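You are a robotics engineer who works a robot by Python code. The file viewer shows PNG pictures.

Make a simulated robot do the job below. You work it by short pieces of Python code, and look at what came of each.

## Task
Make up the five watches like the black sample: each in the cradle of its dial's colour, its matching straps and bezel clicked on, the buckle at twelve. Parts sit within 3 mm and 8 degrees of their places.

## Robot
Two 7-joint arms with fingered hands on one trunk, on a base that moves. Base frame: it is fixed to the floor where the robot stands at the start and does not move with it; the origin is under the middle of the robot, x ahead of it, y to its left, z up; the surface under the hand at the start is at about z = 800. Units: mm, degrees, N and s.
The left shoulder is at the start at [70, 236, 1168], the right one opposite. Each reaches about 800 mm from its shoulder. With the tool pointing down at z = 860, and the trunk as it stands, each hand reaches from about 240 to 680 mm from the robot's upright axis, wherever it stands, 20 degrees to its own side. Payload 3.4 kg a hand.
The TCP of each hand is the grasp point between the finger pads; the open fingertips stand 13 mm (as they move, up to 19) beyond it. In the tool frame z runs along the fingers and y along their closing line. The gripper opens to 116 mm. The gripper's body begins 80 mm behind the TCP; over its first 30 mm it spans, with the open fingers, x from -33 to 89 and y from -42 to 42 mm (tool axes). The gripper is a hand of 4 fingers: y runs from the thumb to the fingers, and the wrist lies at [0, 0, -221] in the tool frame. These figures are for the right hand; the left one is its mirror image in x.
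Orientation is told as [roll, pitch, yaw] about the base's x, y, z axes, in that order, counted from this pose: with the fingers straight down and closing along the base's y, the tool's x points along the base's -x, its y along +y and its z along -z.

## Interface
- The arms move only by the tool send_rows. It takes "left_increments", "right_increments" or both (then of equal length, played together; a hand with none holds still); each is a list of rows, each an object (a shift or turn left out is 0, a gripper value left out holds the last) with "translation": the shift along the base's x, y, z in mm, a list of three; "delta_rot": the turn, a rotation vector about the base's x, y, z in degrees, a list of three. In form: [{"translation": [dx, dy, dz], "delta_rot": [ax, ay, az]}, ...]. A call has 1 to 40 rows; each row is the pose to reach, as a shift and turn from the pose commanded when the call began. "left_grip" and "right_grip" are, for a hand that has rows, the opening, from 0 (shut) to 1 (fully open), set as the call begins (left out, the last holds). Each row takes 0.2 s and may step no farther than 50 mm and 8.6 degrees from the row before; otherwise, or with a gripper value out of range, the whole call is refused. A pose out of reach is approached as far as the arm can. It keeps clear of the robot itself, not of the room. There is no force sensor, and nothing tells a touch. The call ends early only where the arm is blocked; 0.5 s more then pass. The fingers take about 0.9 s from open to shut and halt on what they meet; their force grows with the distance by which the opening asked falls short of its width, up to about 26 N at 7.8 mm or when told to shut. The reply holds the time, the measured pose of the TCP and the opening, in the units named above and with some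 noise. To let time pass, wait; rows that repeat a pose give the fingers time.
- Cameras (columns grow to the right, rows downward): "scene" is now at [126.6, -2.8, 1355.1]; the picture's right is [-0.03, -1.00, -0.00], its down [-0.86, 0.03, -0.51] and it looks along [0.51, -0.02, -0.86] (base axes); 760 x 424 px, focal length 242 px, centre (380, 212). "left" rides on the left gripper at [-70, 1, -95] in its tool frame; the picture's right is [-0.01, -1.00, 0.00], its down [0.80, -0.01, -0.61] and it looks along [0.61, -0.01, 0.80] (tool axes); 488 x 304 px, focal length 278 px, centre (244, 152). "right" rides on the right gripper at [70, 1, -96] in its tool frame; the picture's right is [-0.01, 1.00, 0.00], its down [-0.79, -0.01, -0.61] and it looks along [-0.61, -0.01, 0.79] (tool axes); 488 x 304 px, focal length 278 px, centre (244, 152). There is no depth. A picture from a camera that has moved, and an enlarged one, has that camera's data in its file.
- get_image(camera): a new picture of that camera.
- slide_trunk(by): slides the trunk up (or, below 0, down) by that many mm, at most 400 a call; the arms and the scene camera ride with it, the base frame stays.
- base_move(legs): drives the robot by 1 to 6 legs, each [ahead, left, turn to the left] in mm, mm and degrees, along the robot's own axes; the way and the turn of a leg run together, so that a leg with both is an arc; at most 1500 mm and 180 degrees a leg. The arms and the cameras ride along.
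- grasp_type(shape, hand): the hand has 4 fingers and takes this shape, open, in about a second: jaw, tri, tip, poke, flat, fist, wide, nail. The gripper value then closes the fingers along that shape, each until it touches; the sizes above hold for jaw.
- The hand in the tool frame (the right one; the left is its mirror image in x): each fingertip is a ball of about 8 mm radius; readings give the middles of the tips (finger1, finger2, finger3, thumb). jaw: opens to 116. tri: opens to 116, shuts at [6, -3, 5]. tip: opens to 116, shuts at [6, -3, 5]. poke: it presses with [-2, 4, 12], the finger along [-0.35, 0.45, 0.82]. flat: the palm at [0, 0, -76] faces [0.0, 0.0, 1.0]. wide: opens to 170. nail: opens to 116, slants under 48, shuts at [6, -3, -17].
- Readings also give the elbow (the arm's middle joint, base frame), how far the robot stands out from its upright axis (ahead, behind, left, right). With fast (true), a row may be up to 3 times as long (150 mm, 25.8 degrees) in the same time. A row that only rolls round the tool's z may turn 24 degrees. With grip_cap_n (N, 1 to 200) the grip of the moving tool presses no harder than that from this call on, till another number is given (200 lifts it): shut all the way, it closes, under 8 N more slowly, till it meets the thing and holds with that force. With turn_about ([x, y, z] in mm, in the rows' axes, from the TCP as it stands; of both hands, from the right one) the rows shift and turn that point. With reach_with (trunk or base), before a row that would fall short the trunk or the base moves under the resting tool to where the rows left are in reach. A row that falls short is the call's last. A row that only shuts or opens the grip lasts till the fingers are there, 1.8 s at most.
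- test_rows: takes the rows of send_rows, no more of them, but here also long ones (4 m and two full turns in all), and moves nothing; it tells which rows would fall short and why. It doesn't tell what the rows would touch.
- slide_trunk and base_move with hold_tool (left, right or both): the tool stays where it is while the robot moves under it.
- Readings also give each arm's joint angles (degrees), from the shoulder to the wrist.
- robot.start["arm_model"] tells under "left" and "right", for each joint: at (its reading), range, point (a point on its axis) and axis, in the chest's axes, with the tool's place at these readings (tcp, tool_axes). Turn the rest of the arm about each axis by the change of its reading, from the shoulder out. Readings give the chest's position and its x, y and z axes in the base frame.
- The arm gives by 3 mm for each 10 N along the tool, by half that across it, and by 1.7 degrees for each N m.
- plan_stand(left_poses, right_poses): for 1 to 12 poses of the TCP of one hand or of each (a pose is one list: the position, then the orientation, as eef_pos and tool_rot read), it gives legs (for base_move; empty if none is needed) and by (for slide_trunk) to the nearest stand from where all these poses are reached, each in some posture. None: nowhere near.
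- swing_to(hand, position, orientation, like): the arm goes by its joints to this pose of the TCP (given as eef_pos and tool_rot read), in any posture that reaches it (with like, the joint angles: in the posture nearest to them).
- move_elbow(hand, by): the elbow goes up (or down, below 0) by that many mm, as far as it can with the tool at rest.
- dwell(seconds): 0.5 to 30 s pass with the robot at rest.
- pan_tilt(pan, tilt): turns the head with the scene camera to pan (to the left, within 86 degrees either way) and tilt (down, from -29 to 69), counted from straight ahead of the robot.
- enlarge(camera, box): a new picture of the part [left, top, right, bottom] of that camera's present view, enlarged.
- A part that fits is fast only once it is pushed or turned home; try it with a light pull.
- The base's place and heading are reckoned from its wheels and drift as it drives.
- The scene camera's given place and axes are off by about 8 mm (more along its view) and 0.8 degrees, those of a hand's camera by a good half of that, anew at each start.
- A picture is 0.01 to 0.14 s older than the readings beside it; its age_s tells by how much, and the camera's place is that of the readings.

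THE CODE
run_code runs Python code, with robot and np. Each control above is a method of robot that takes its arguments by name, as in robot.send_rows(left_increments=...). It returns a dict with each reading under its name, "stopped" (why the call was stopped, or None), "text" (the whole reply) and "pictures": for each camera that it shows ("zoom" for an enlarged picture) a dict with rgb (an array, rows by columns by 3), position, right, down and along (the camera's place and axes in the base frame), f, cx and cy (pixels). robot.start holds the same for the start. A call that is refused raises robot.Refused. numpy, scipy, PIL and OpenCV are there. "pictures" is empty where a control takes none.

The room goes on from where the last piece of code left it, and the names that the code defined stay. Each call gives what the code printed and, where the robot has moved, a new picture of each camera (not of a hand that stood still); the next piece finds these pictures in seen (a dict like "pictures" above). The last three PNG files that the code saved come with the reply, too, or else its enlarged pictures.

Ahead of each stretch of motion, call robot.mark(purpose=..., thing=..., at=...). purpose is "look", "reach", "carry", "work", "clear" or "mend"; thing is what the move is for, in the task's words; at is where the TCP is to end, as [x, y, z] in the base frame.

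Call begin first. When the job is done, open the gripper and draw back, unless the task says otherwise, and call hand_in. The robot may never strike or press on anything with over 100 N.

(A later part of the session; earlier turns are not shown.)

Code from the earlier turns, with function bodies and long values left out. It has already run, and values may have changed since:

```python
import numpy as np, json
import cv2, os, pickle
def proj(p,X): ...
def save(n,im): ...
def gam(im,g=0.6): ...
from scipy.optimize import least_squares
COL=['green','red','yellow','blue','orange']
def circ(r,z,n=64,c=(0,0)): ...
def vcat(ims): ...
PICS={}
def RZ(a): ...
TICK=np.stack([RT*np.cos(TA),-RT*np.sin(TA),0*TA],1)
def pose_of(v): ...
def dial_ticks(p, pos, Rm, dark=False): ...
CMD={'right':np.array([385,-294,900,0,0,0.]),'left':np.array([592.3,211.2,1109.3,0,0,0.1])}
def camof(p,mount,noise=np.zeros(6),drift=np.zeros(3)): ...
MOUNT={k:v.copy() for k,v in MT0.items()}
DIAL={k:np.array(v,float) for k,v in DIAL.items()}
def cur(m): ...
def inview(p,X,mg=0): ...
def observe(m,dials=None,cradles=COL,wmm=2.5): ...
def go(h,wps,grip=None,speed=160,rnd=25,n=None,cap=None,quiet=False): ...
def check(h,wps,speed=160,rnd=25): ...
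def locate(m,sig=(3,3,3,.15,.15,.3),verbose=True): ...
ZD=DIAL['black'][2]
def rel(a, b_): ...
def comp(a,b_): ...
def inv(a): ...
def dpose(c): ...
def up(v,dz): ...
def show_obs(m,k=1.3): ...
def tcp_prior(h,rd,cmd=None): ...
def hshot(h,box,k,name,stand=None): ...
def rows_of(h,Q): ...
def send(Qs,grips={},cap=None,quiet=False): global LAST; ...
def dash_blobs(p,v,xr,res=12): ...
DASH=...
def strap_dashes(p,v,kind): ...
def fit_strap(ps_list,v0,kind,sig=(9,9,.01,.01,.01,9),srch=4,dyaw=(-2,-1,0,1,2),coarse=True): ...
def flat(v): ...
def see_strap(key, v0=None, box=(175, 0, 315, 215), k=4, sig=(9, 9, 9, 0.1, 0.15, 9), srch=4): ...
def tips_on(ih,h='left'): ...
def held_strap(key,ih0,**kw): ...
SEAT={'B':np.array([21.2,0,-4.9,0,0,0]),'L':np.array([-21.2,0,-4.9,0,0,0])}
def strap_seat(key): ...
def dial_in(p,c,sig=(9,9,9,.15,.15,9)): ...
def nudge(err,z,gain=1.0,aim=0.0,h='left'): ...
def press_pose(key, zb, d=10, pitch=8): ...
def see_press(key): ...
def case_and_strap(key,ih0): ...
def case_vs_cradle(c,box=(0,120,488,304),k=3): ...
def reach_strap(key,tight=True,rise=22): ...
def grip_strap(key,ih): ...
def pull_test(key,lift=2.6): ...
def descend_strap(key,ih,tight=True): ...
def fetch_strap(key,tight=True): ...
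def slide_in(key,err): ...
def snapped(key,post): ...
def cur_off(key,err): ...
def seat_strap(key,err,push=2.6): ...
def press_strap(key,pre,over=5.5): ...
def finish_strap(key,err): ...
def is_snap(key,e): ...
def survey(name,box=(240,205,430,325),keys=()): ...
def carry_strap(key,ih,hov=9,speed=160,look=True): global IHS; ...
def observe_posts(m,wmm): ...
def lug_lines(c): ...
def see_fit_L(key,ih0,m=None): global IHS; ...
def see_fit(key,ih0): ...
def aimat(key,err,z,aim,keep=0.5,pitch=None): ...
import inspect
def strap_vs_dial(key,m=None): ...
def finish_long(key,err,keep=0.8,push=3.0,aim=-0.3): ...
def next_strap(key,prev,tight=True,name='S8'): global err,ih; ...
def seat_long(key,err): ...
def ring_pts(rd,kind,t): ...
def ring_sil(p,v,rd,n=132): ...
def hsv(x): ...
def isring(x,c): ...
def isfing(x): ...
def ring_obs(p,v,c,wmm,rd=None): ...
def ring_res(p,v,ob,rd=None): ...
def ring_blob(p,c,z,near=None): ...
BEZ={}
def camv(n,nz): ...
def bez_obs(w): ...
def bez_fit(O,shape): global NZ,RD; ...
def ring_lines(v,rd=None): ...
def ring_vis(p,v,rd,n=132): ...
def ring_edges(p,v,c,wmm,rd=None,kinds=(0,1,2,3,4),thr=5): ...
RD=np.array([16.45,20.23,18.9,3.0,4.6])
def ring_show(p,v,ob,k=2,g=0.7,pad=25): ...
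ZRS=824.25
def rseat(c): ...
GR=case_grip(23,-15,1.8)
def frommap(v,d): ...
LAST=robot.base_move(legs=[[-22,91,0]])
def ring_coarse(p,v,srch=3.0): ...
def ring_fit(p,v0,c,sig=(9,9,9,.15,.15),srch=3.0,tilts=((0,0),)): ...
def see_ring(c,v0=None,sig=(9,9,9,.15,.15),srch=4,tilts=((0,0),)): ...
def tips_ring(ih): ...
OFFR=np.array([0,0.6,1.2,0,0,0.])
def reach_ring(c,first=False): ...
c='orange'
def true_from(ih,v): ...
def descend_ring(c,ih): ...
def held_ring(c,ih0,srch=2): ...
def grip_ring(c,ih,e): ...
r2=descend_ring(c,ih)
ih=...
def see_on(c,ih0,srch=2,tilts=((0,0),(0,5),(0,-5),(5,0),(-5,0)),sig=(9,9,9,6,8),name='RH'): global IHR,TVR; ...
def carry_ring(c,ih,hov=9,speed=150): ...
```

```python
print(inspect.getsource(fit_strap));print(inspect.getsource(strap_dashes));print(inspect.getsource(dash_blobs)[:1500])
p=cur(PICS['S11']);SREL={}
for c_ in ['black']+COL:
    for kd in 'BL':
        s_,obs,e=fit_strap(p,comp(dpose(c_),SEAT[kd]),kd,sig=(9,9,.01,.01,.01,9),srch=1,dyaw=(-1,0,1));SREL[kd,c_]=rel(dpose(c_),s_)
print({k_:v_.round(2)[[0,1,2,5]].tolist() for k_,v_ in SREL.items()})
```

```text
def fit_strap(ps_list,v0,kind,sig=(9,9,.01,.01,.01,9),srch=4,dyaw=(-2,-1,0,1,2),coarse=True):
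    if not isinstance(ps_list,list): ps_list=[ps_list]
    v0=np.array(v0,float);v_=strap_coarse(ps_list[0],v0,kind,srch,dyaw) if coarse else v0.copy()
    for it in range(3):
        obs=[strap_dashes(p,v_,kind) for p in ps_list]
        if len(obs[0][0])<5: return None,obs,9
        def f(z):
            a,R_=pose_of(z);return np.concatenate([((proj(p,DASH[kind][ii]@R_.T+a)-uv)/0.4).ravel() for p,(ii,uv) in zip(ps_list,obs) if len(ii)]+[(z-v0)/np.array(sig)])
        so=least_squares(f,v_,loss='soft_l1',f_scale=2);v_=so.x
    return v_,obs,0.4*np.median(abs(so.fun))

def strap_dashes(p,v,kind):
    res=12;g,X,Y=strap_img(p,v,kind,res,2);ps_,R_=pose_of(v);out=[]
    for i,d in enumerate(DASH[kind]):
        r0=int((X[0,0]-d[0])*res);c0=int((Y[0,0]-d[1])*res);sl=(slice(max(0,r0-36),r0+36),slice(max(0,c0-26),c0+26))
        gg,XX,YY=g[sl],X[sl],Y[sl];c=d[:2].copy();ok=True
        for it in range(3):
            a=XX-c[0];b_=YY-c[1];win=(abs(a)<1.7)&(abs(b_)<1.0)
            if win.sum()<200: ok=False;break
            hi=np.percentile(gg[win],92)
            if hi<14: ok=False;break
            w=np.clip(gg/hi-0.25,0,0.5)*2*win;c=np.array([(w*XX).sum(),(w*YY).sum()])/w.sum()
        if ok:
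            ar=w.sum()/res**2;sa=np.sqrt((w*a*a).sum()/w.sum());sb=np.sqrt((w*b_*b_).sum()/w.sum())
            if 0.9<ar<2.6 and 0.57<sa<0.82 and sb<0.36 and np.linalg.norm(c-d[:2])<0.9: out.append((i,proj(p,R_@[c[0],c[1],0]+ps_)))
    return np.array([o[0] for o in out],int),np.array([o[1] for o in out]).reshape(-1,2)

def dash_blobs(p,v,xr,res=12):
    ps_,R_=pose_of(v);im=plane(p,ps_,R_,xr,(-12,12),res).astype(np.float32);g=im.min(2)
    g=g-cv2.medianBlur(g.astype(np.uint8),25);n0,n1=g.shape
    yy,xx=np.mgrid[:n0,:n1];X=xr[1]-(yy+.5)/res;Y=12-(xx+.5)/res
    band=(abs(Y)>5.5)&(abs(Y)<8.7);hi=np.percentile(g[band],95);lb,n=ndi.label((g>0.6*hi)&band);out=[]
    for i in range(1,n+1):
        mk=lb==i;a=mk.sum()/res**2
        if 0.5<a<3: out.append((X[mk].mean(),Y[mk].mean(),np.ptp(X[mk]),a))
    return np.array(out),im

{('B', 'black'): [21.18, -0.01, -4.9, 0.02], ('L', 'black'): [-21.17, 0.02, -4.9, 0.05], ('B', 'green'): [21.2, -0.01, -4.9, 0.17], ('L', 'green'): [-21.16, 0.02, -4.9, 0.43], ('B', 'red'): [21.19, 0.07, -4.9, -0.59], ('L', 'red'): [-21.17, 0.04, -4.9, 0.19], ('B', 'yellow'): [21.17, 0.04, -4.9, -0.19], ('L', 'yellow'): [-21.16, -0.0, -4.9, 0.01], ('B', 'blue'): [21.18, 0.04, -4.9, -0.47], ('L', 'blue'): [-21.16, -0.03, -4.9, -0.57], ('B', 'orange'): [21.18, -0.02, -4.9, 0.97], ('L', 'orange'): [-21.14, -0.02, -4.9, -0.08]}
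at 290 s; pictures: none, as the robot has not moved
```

```python
def marks(p,c):
    W=[];U=[];tag=[]
    for c_ in ['black']+COL:
        if abs(DIAL[c_][1]-DIAL[c][1])>135: continue
        d=dpose(c_)
        if inview(p,d[:3],-60):
            for i,u in dial_ticks(p,*pose_of(d),c_=='yellow'): W.append(RZ(d[5])@TICK[i]+d[:3]);U.append(u);tag.append(c_+'D')
        for kd in 'BL':
            s_=comp(d,SREL[kd,c_]);a,R_=pose_of(s_);Pw=DASH[kd]@R_.T+a
            if sum(inview(p,x,10) for x in Pw)<2: continue
            ii,uv=strap_dashes(p,s_,kd)
            for i,u in zip(ii,uv):
                if inview(p,Pw[i],12): W.append(Pw[i]);U.append(u);tag.append(c_+kd)
    return np.array(W),np.array(U),np.array(tag)
def locate2(m,c):
    for it in range(2):
        W,U,tag=marks(cur(m),c);own=np.array([t.startswith(c) for t in tag]);sg=np.where(own,0.5,1.0)[:,None]
        so=least_squares(lambda nz:np.r_[nz/np.array([3,3,3,.2,.2,.2]),((proj(camof(m,MOUNT['right'],nz),W)-U)/sg).ravel()],m['noise'],loss='cauchy',f_scale=2);m['noise']=so.x
    e=proj(cur(m),W)-U
    return m['tcp']+m['noise'],{str(t):(int((tag==t).sum()),np.median(e[tag==t],0).round(1).tolist()) for t in np.unique(tag)},U
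def see_on(c,ih0,srch=2,tilts=((0,0),(0,5),(0,-5),(5,0),(-5,0)),sig=(9,9,9,6,8),name='RH',m=None,v0=None):
    global IHR,TVR
    if m is None: m=hshot('right',[61,0,427,222],4,name,1)
    dl=[x for x in ['black']+COL if x!=c]
    for w in(3,1.2): observe(m,dials=[],wmm=w);locate(m,verbose=False)
    tv,info,U=locate2(m,c);p=cur(m)
    v0=comp(tv,ih0) if v0 is None else v0
    v,ob,e=ring_fit(p,v0,c,sig,srch,tilts)
    im=gam(m['rgb'],0.8).copy()
    for u in U: cv2.circle(im,tuple(np.round(u).astype(int)),2,(0,0,0),-1)
    im2=ring_show(p,v0 if v is None else v,ob,2,0.7,60);save('a.png',vcat([cv2.resize(im,None,fx=.72,fy=.72,interpolation=cv2.INTER_AREA),im2]))
    if v is None: print('no ring');return None
    IHR=rel(tv,v);TVR=tv;err=v-rseat(c)
    print(c,info,'n',np.bincount(ob[0],minlength=5),'res',round(e,2))
    print('   ih',IHR.round(2),'| ring-seat',err.round(2),'| true-cmd',(tv-CMD['right']).round(2));return err
import time;t0=time.time();err=see_on(c,IHR);print(time.time()-t0)
```

```text
orange {'blueB': (14, [0.3, -0.2]), 'blueD': (3, [0.5, -0.2]), 'blueL': (3, [-0.4, 0.1]), 'orangeB': (16, [-0.1, -0.0]), 'orangeD': (5, [0.0, -0.2]), 'orangeL': (6, [-0.1, 0.3]), 'yellowB': (7, [0.1, 0.2])} n [ 45  50  76  63 117] res 0.11
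   ih [-19.74   0.66  -6.36  -5.57  13.63 -23.71] | ring-seat [ 1.87 -1.76  9.83  0.35 -0.03  0.11] | true-cmd [ 1.8  -1.21  2.17  0.46 -0.04 -0.01]
10.504059791564941
at 290 s; pictures: a.png
```

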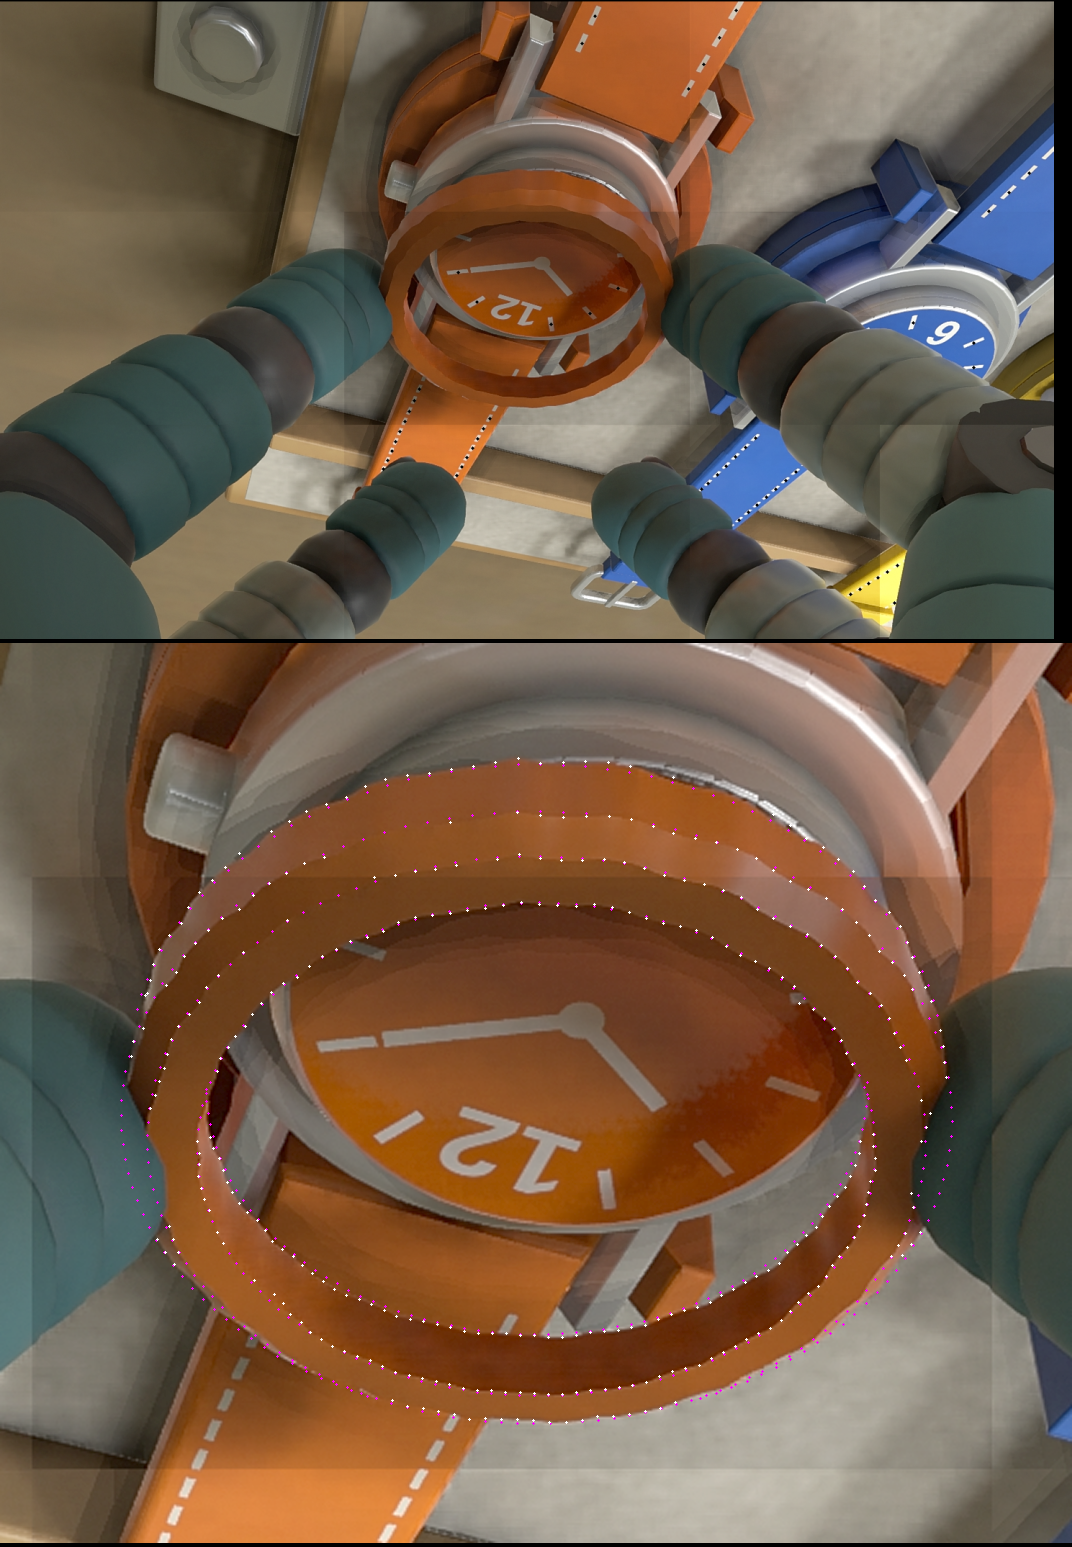

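```python
MOFF=np.array([0.6,-0.2,2.0])
def aim_ring(c,err,z,keep=0.7):
    o=(TVR-CMD['right'])[:3];pred=keep*o+(1-keep)*MOFF;S=rseat(c)
    e2=np.array([0,0,z,err[3] if abs(err[3])<1 else 0,err[4] if abs(err[4])<1 else 0,err[5]])
    dl=comp(S+e2,inv(IHR))-comp(S+err,inv(IHR))
    return CMD['right']+dl+np.r_[o-pred,0,0,0]
b_=aim_ring(c,err,5.0,0.6);print(b_-CMD['right'])
go('right',[up(b_,1.5),b_],speed=30,rnd=1.5)
err=see_on(c,IHR,srch=1,tilts=((0,0),))
```

```text
[-1.38747733  1.3587013  -4.76307518  0.          0.          0.        ]
right t 290.9 cmd [ 481.1 -166.7  838.4   -0.5  -14.8   23.1] err [ 1.6 -2.1  0.5  0.4 -0.1 -0.1] w 32.3 tips [[18.7, 27.6, 6.4], [-18.7, 18.5, 2.9], [-19.1, -18.2, 3.0], [18.0, -25.2, 3.6]]
orange {'blueB': (12, [0.3, -0.2]), 'blueL': (3, [-0.5, 0.0]), 'orangeB': (14, [-0.0, 0.0]), 'orangeD': (8, [-0.1, -0.2]), 'orangeL': (8, [0.0, 0.2]), 'yellowB': (4, [0.1, 0.1])} n [ 47  49  75  60 119] res 0.11
   ih [-19.71   1.11  -6.15  -6.1   13.19 -23.66] | ring-seat [ 0.15 -0.16  4.19 -0.21 -0.4   0.11] | true-cmd [ 1.69 -1.37  1.06  0.47  0.03 -0.02]
at 291 s; pictures: scene, right, a.png
```

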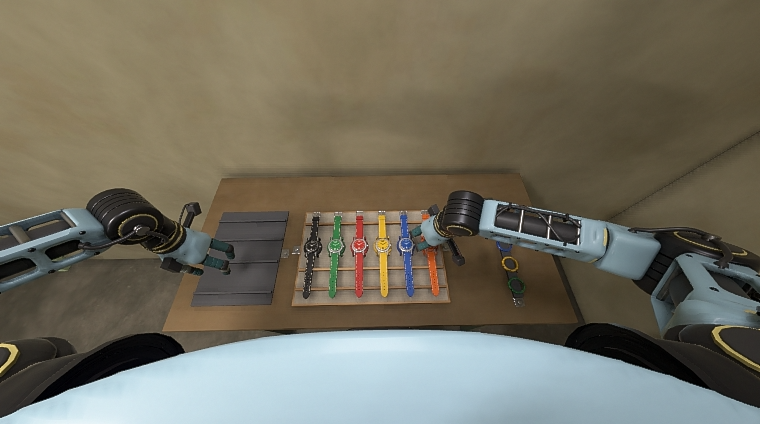

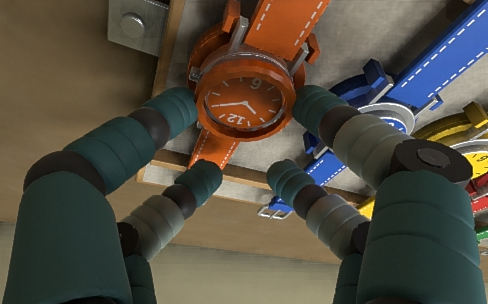

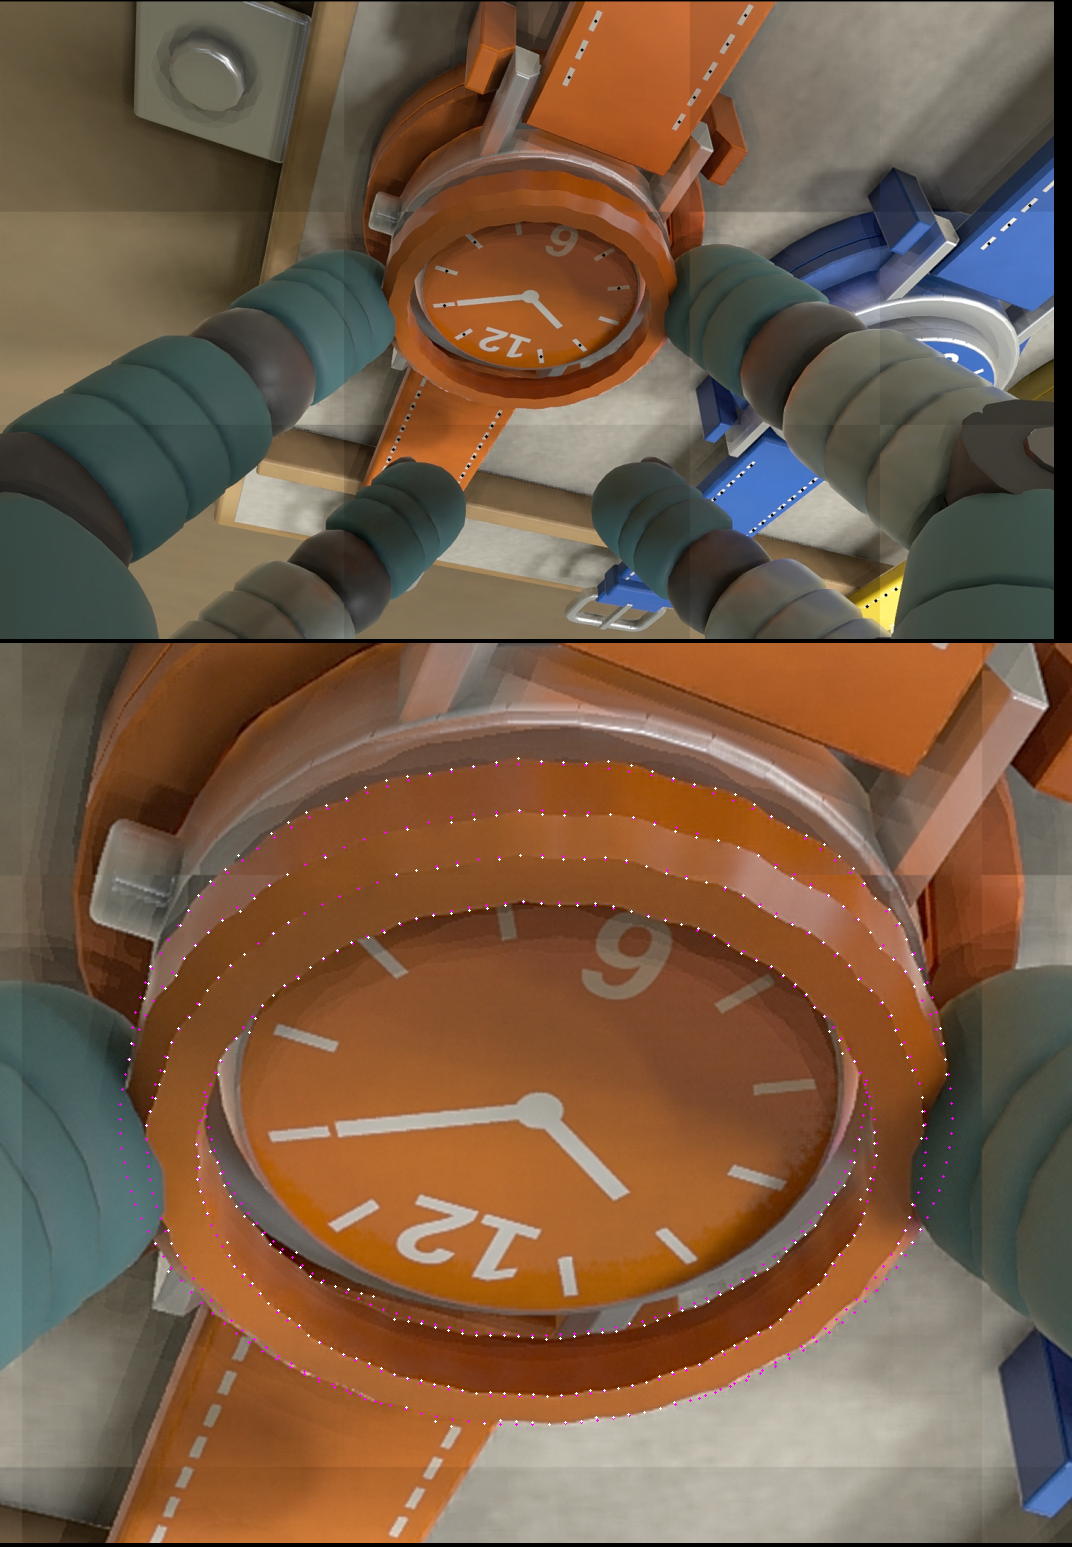

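```python
b_=aim_ring(c,err,-3.3,0.9);print(b_-CMD['right'])
robot.mark(purpose='work',thing='orange bezel, press home',at=[float(x) for x in b_[:3]])
go('right',[b_],speed=22)
err=see_on(c,IHR,srch=2)
print(tips_ring(IHR))
```

```text
[-0.04094119  0.0464803  -7.58006871  0.          0.          0.        ]
right t 292.4 cmd [ 481.1 -166.7  830.8   -0.5  -14.8   23.1] err [-0.3 -1.5  1.8  0.4  0.  -0. ] w 32.0 tips [[19.1, 26.2, 5.4], [-18.7, 18.5, 2.9], [-19.1, -18.2, 3.0], [18.0, -25.2, 3.6]]
orange {'blueB': (11, [1.0, -0.2]), 'blueL': (3, [-0.2, -0.2]), 'orangeB': (11, [-0.2, -0.0]), 'orangeD': (10, [0.1, -0.3]), 'orangeL': (10, [-0.1, 0.4]), 'yellowB': (1, [-0.2, 0.7])} n [ 49  55  82  28 114] res 0.08
   ih [-19.4    0.43  -4.17  -6.07  13.86 -23.73] | ring-seat [-0.09 -0.07  0.4  -0.18  0.36  0.17] | true-cmd [ 1.42 -0.6   2.84  0.49  0.12  0.05]
[(25.8, 112.0, -1.1), (40.7, 49.0, 11.2), (41.3, -4.0, 11.1), (25.6, -64.0, 0.9)]
at 292 s; pictures: scene, right, a.png
```

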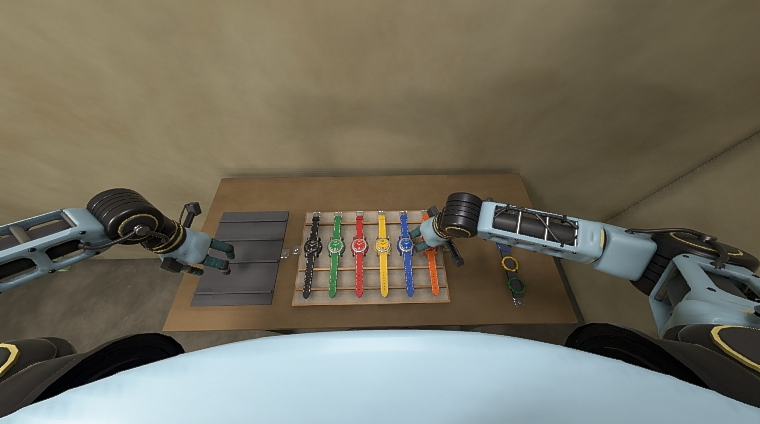

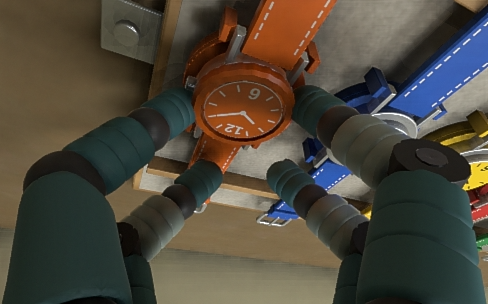

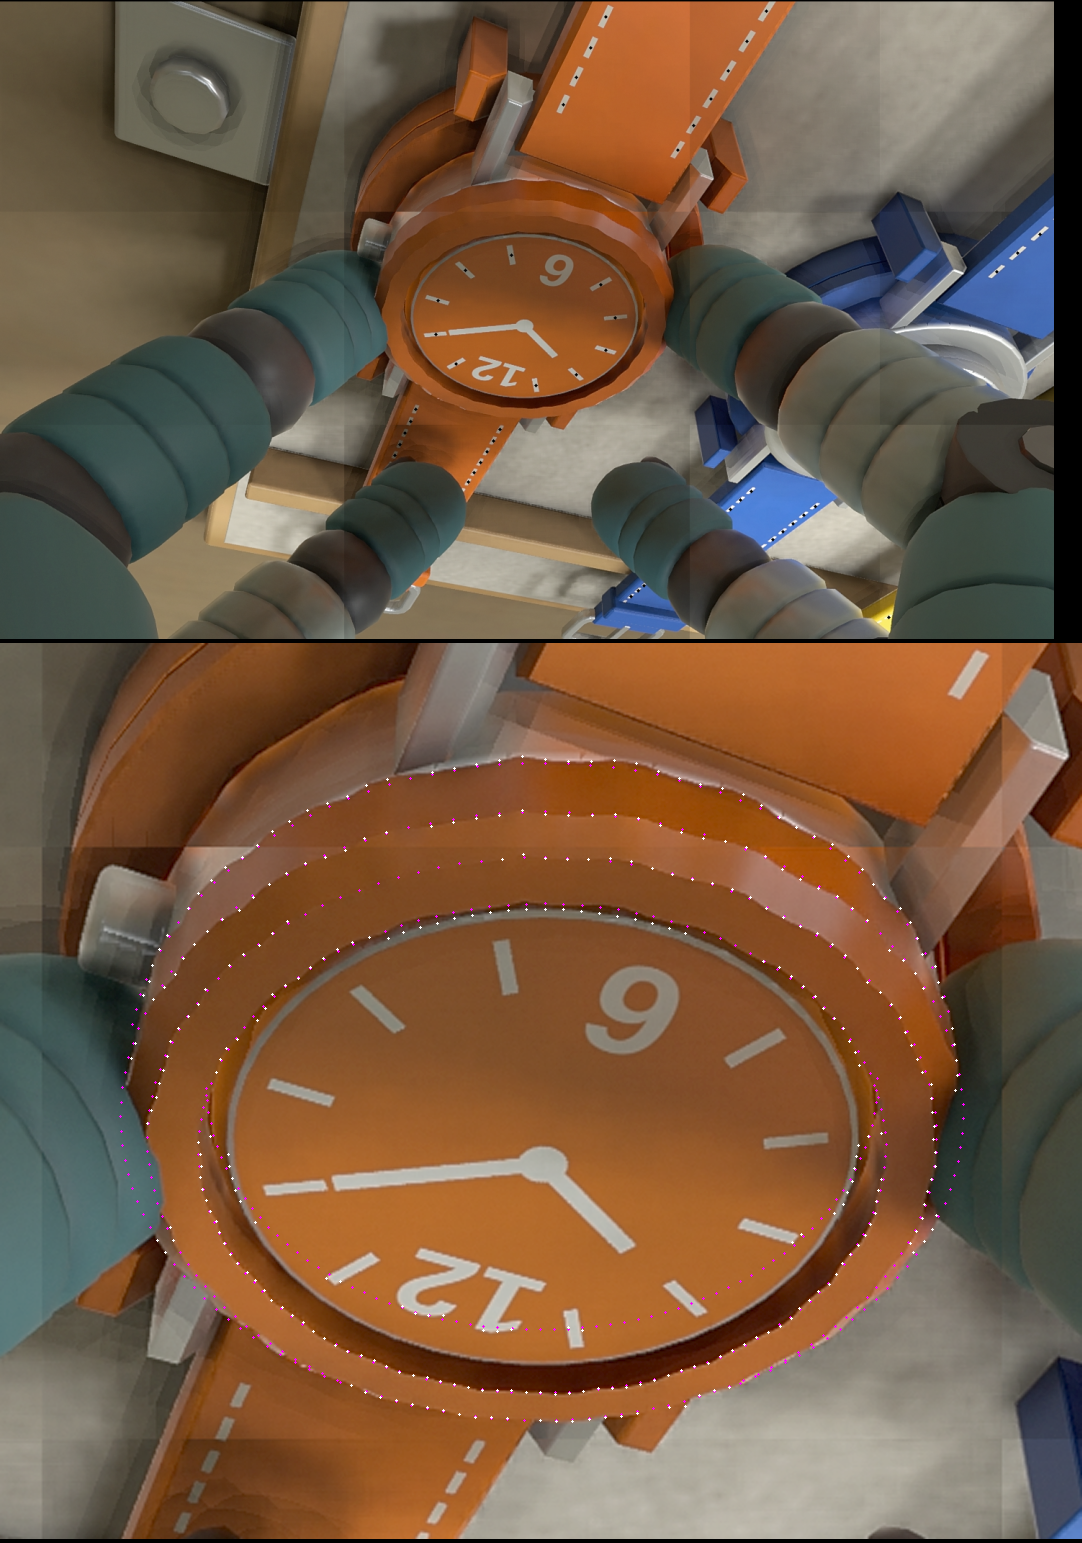

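```python
def ring_exact(p,c,d=None,free_z=True,show=None):
    # seated ring against its own dial
    if d is None:
        d=dpose(c).copy()
        for it in range(2):
            ob=dial_ticks(p,*pose_of(d),c=='yellow')
            if len(ob)<4: print('dial not seen');return None
            ii=[o[0] for o in ob];uv=np.array([o[1] for o in ob])
            so=least_squares(lambda z:((proj(p,TICK[ii]@RZ(z[2]).T+[z[0],z[1],ZD])-uv)/0.5).ravel(),d[[0,1,5]],loss='cauchy',f_scale=2);d[[0,1,5]]=so.x
    v=np.r_[d[:2],ZRS,0,0,0];px=p['f']/np.linalg.norm(v[:3]-p['position']);rim=proj(p,circ(15.5,ZD,256,d[:2]));ph=np.zeros(2)
    for w in(0.7,0.5,0.4):
        ob=ring_edges(p,v,c,w,kinds=(1,2,4),thr=3)
        gap=np.array([np.linalg.norm(rim-u,axis=1).min() for u in proj(p,ring_pts(RD,ob[0],ob[1])+v[:3])])/px
        ok=(ob[0]!=4)|(gap>0.75);ob=tuple(x[ok] for x in ob)
        er=np.stack([np.cos(ob[1]),np.sin(ob[1]),0*ob[1]],1);P0=ring_pts(RD,ob[0],ob[1])
        def f(z):
            dr=z[3]*np.cos(24*ob[1])+z[4]*np.sin(24*ob[1])+z[5]*(ob[0]==4)+z[6]*(ob[0]!=4)
            return np.r_[((ob[2]-proj(p,P0+er*dr[:,None]+z[:3]))*ob[3]).sum(1)/px/0.08,(z[2]-ZRS)/0.001,z[5:]/0.1]
        so=least_squares(f,np.r_[v[:3],ph,0,0],loss='cauchy',f_scale=1.5);v[:3]=so.x[:3];ph=so.x[3:5]
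    if show: save(show,ring_show(p,v,ob,2 if px>5 else 6,0.7,int(5*px)))
    out=v[:2]-d[:2];vd=(v[:2]-p['position'][:2]);vd/=np.linalg.norm(vd)
    print(c,'ring-dial xy',out.round(2),'along/across view',np.round([out@vd,vd[0]*out[1]-vd[1]*out[0]],2),'n',np.bincount(ob[0],minlength=5),'res',(0.08*np.median(abs(so.fun))).round(3),'ripple',np.hypot(*ph).round(2),np.round(np.degrees(np.arctan2(ph[1],ph[0]))/24,1),'dr',so.x[5:].round(2),'dial-map',(d-dpose(c))[[0,1,5]].round(2))
    return out
ring_exact(cur(PICS['RH']),c)
robot.mark(purpose='clear',thing='orange bezel',at=[float(x) for x in CMD['right'][:3]+[0,0,15]])
go('right',[up(CMD['right'],1.5)],grip=47,n=2)
err=see_on(c,IHR,v0=rseat(c),srch=0,sig=(9,9,9,.2,.2))
ring_exact(cur(PICS['RH']),c,show='b.png')
```

```text
orange ring-dial xy [0.26 0.09] along/across view [ 0.28 -0.01] n [ 0 59 87  0 74] res 0.043 ripple 0.1 -4.0 dr [0.02 0.01] dial-map [ 0.04 -0.    0.08]
right t 293.7 cmd [ 481.1 -166.7  832.3   -0.5  -14.8   23.1] err [ 0.8 -1.7 -0.9  0.3 -0.1 -0.1] w 47.1 tips [[18.6, 31.7, 4.9], [-18.8, 30.7, 4.2], [-19.0, -31.6, 5.4], [18.0, -31.9, 4.9]]
orange {'blueB': (14, [0.2, 0.1]), 'blueD': (1, [-0.2, 0.0]), 'blueL': (2, [-0.2, 0.0]), 'orangeB': (22, [-0.0, -0.1]), 'orangeD': (10, [0.0, -0.1]), 'orangeL': (10, [-0.1, 0.2]), 'yellowB': (2, [0.1, -0.1])} n [ 46  77  91  25 114] res 0.08
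   ih [-18.83   0.91  -3.42  -6.    13.72 -23.84] | ring-seat [ 0.08 -0.01  0.22 -0.03  0.08  0.  ] | true-cmd [ 1.43 -1.14  0.33  0.48 -0.04 -0.  ]
orange ring-dial xy [0.28 0.09] along/across view [ 0.29 -0.03] n [ 0 77 95  0 77] res 0.043 ripple 0.1 -4.3 dr [0.01 0.01] dial-map [ 0.02 -0.01  0.02]
at 294 s; pictures: scene, right, a.png, b.png
```

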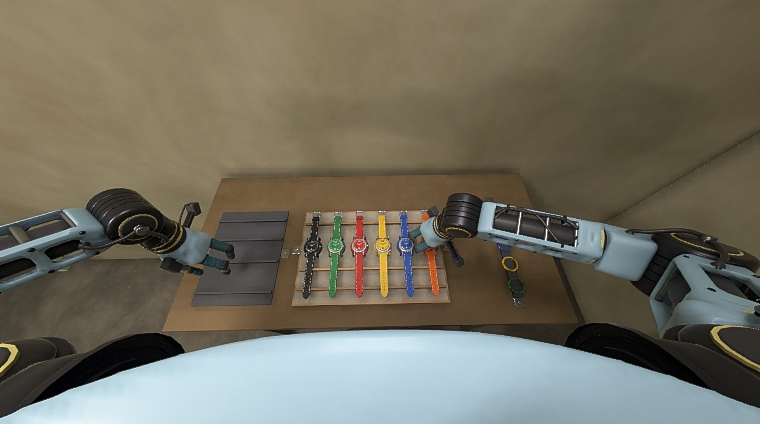

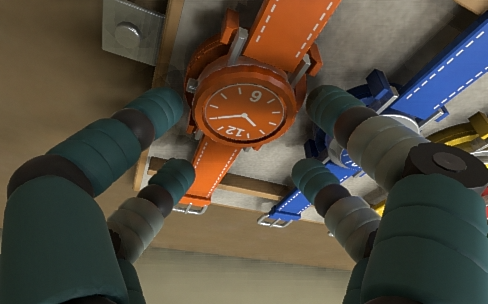

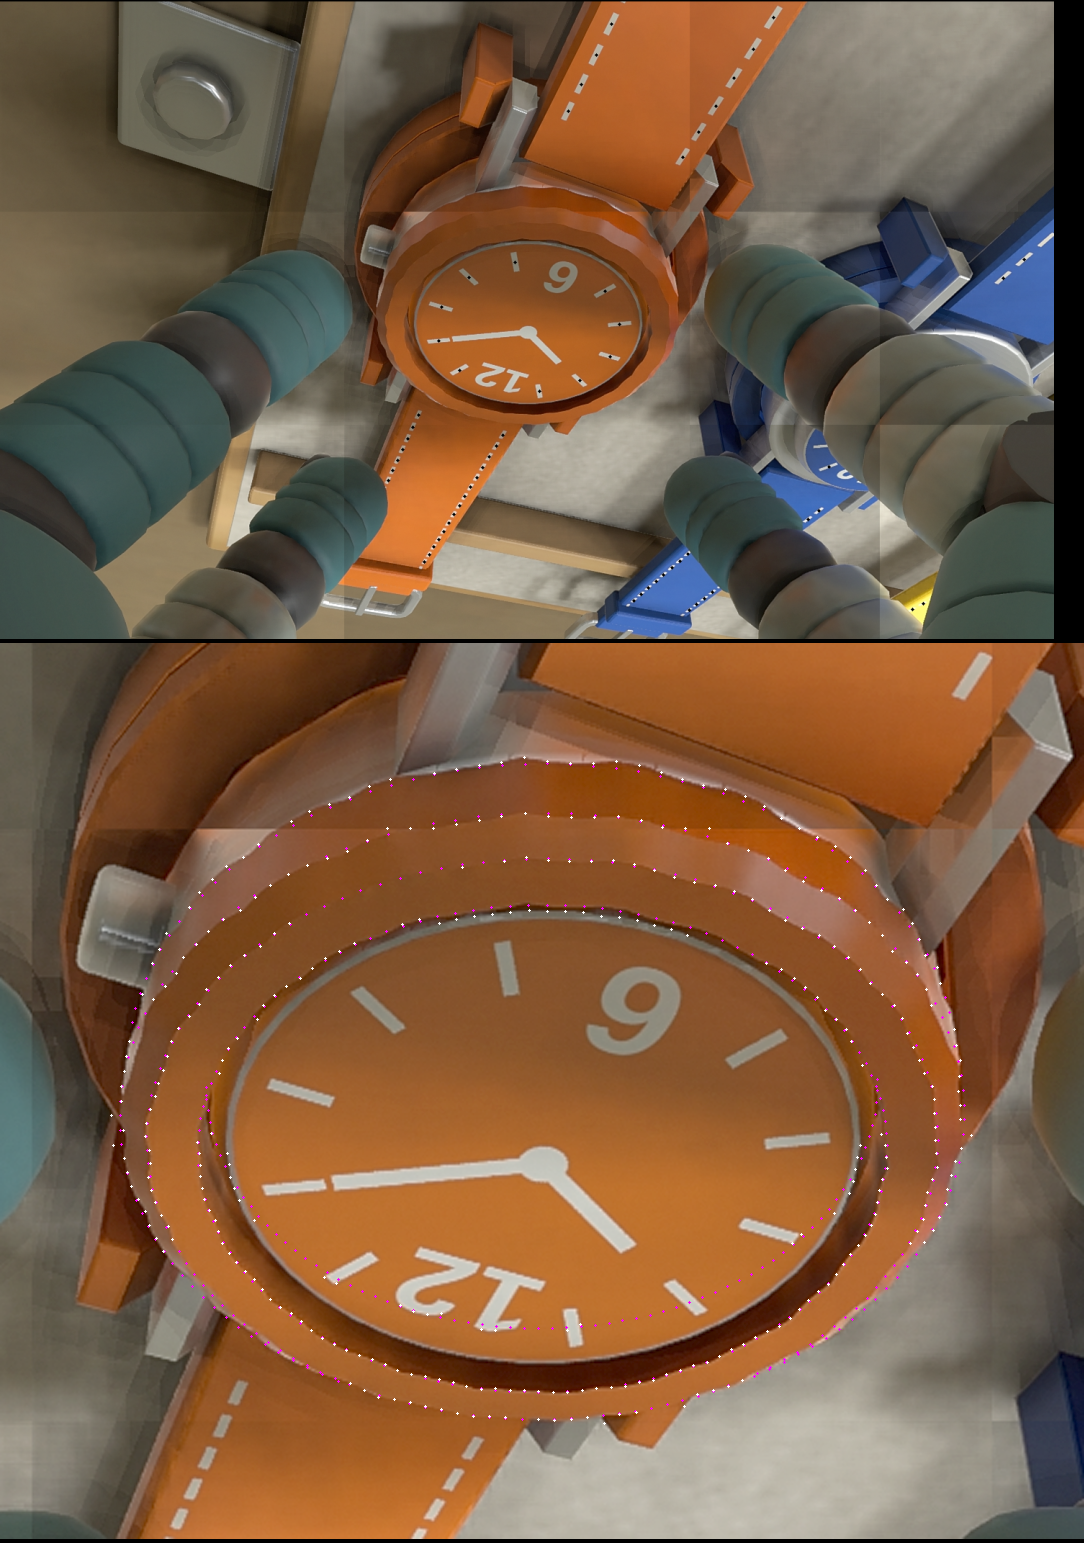

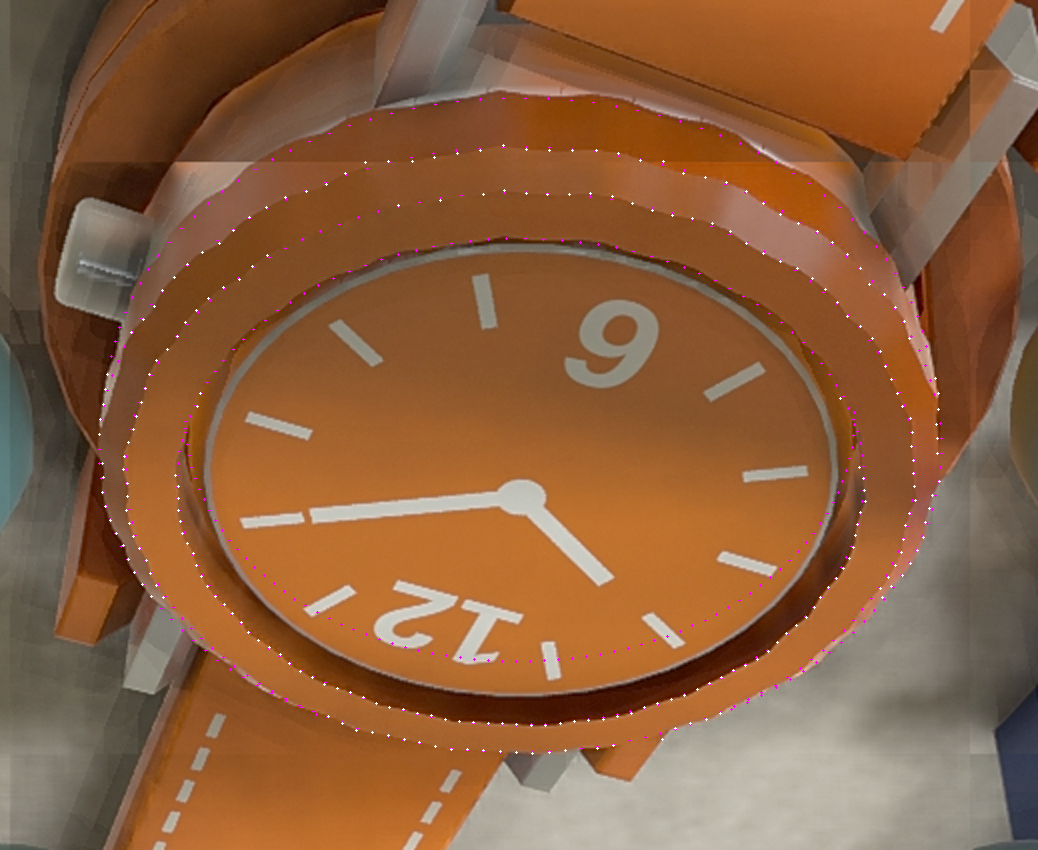

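```python
def press_ring(c,over=6.0,zc=839.3):
    off=np.r_[(TVR-CMD['right'])[:2]*0.5+MOFF[:2]*0.5,0,0,0,0]
    Pp=np.r_[DIAL[c][:2],zc,0,0,23]-off
    robot.mark(purpose='work',thing=c+' bezel, press home',at=[float(x) for x in Pp[:3]])
    go('right',[up(CMD['right'],13),up(Pp,7)],speed=110,rnd=7)
    Q=np.array([up(Pp,z) for z in(7,6.5,5,2.5,0,-2.5,-over+1.3,-over)]);send({'right':Q},{'right':0},cap=10)
    m=hshot('right',[61,0,427,222],4,'RP',1)
    for w in(3,1.2): observe(m,dials=[],wmm=w);locate(m,verbose=False)
    tv,info,U=locate2(m,c);print(info,'true-cmd',(tv-CMD['right']).round(2),'tcp-seat',(tv-rseat(c)).round(2))
    print(tips_ring(rel(tv,rseat(c))));save('a.png',gam(m['rgb'],0.8))
    return tv
tv=press_ring(c)
```

```text
right t 295.3 cmd [ 465.1 -173.1  846.3    0.     0.    23. ] err [ 1.3 -0.5 -0.6  0.1 -0.1 -0. ] w 47.1 tips [[18.6, 31.7, 4.9], [-18.8, 30.7, 4.2], [-19.4, -32.0, 4.7], [18.0, -31.9, 4.9]]
right t 298.9 cmd [ 465.1 -173.1  833.3    0.     0.    23. ] err [ 0.3 -0.6  8.8  0.1 -0.1 -0.2] w 0.3 tips [[19.1, 5.9, 4.0], [-19.0, 6.6, 4.6], [-19.8, -4.2, 3.0], [17.8, -5.5, 3.9]]
{'blueB': (1, [1.5, 1.0]), 'blueL': (15, [-0.2, -0.1]), 'orangeB': (5, [0.1, -0.4]), 'orangeD': (4, [-0.0, 0.1]), 'orangeL': (18, [0.0, 0.0])} true-cmd [ 1.22  0.44  9.29 -0.    0.11 -0.19] tcp-seat [ 0.2   1.12 18.34 -0.    0.11 22.81]
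[(19.7, -177.0, 14.4), (21.1, 44.0, 13.7), (20.7, 14.0, 15.3), (17.8, -142.0, 14.5)]
at 299 s; pictures: scene, right, a.png
```

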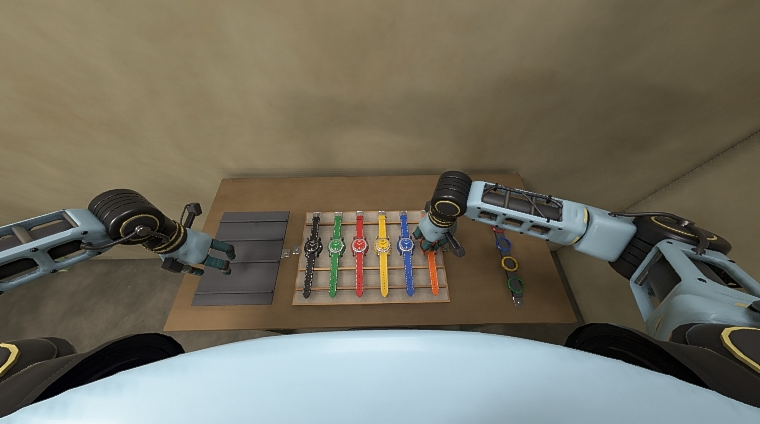

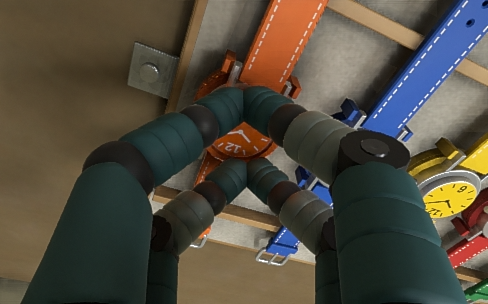

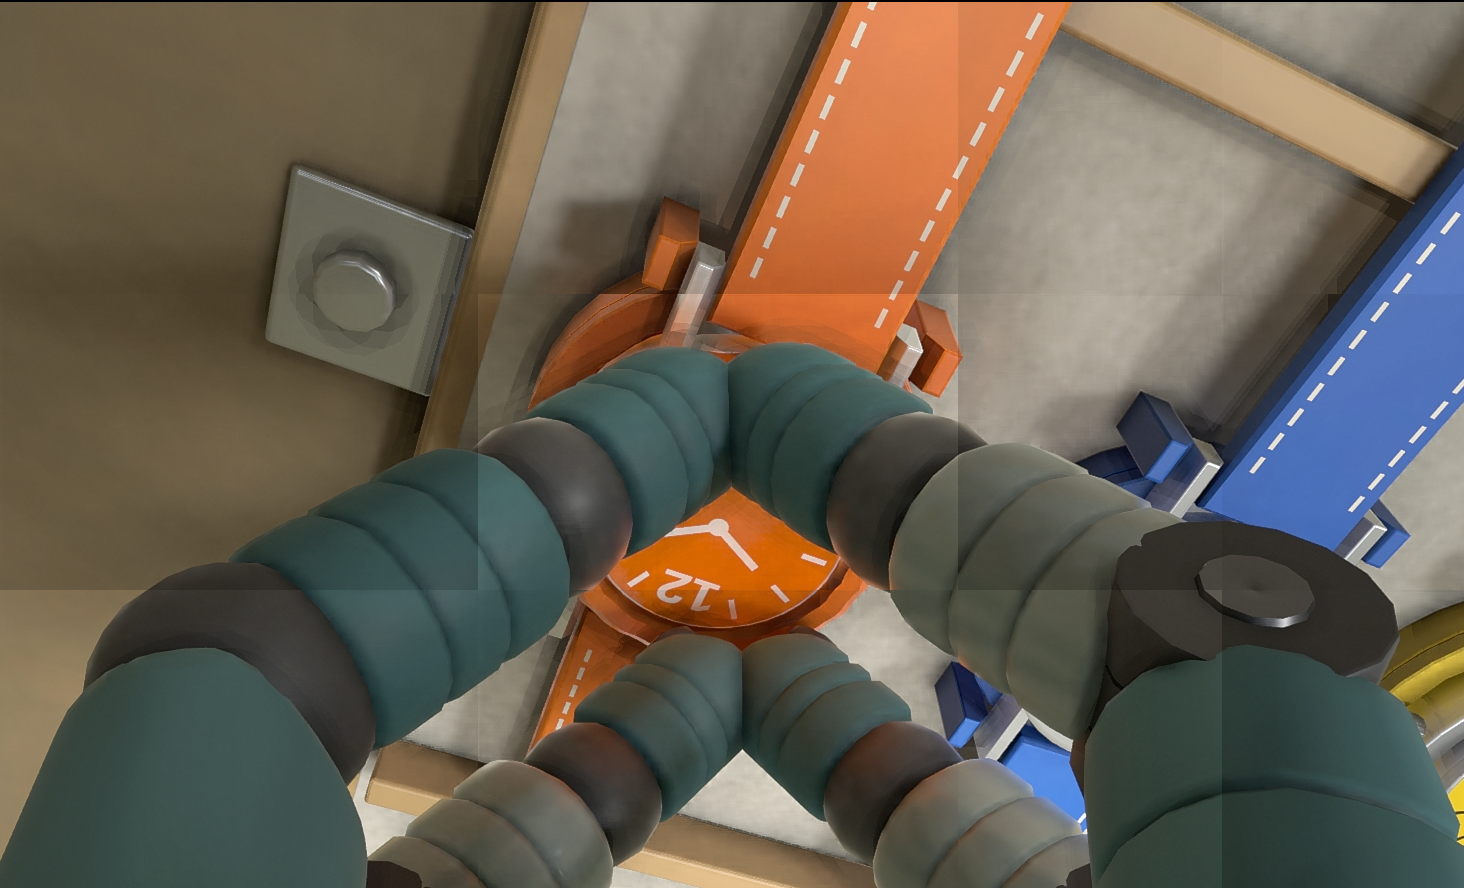

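```python
robot.mark(purpose='clear',thing='orange bezel',at=[float(x) for x in CMD['right'][:3]+[0,0,28]])
go('right',[up(CMD['right'],11.5)],n=2)
go('right',[up(CMD['right'],14)+[2,0,0,0,-4,0]],grip=48,n=3)
err=see_on(c,IHR,v0=rseat(c),srch=0,sig=(9,9,9,.2,.2),name='RH2')
ring_exact(cur(PICS['RH2']),c,show='b.png')
```

```text
right t 299.8 cmd [ 465.1 -173.1  844.8    0.     0.    23. ] err [-0.9 -1.3  0.1  0.1 -0.1 -0.1] w 0.3 tips [[18.4, 6.1, 5.4], [-19.0, 6.6, 4.6], [-19.8, -4.2, 3.0], [17.8, -5.5, 3.9]]
right t 300.9 cmd [ 467.1 -173.1  858.8    0.    -4.    23. ] err [-0.2 -1.7 -1.3  0.3 -0.1 -0.1] w 46.5 tips [[18.0, 31.0, 5.3], [-19.1, 30.8, 5.0], [-19.9, -31.6, 5.0], [17.6, -31.5, 5.2]]
orange {'blueB': (15, [2.0, 0.4]), 'blueD': (3, [1.1, -0.5]), 'blueL': (18, [-0.2, -1.2]), 'orangeB': (30, [-0.3, -0.2]), 'orangeD': (10, [0.1, -0.1]), 'orangeL': (14, [0.1, 1.4]), 'yellowB': (3, [3.3, 0.0])} n [ 43  83  73  24 123] res 0.07
   ih [ -3.72   1.12 -33.24  -1.84   3.58 -22.77] | ring-seat [-0.03 -0.06  0.32 -0.11  0.06  0.  ] | true-cmd [ 0.8  -1.33 -0.82  0.23  0.08 -0.29]
orange ring-dial xy [0.18 0.04] along/across view [ 0.18 -0.04] n [ 0 88 81  0 85] res 0.049 ripple 0.1 -4.1 dr [0.02 0.02] dial-map [ 0.01 -0.    0.18]
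at 301 s; pictures: scene, right, a.png, b.png
```

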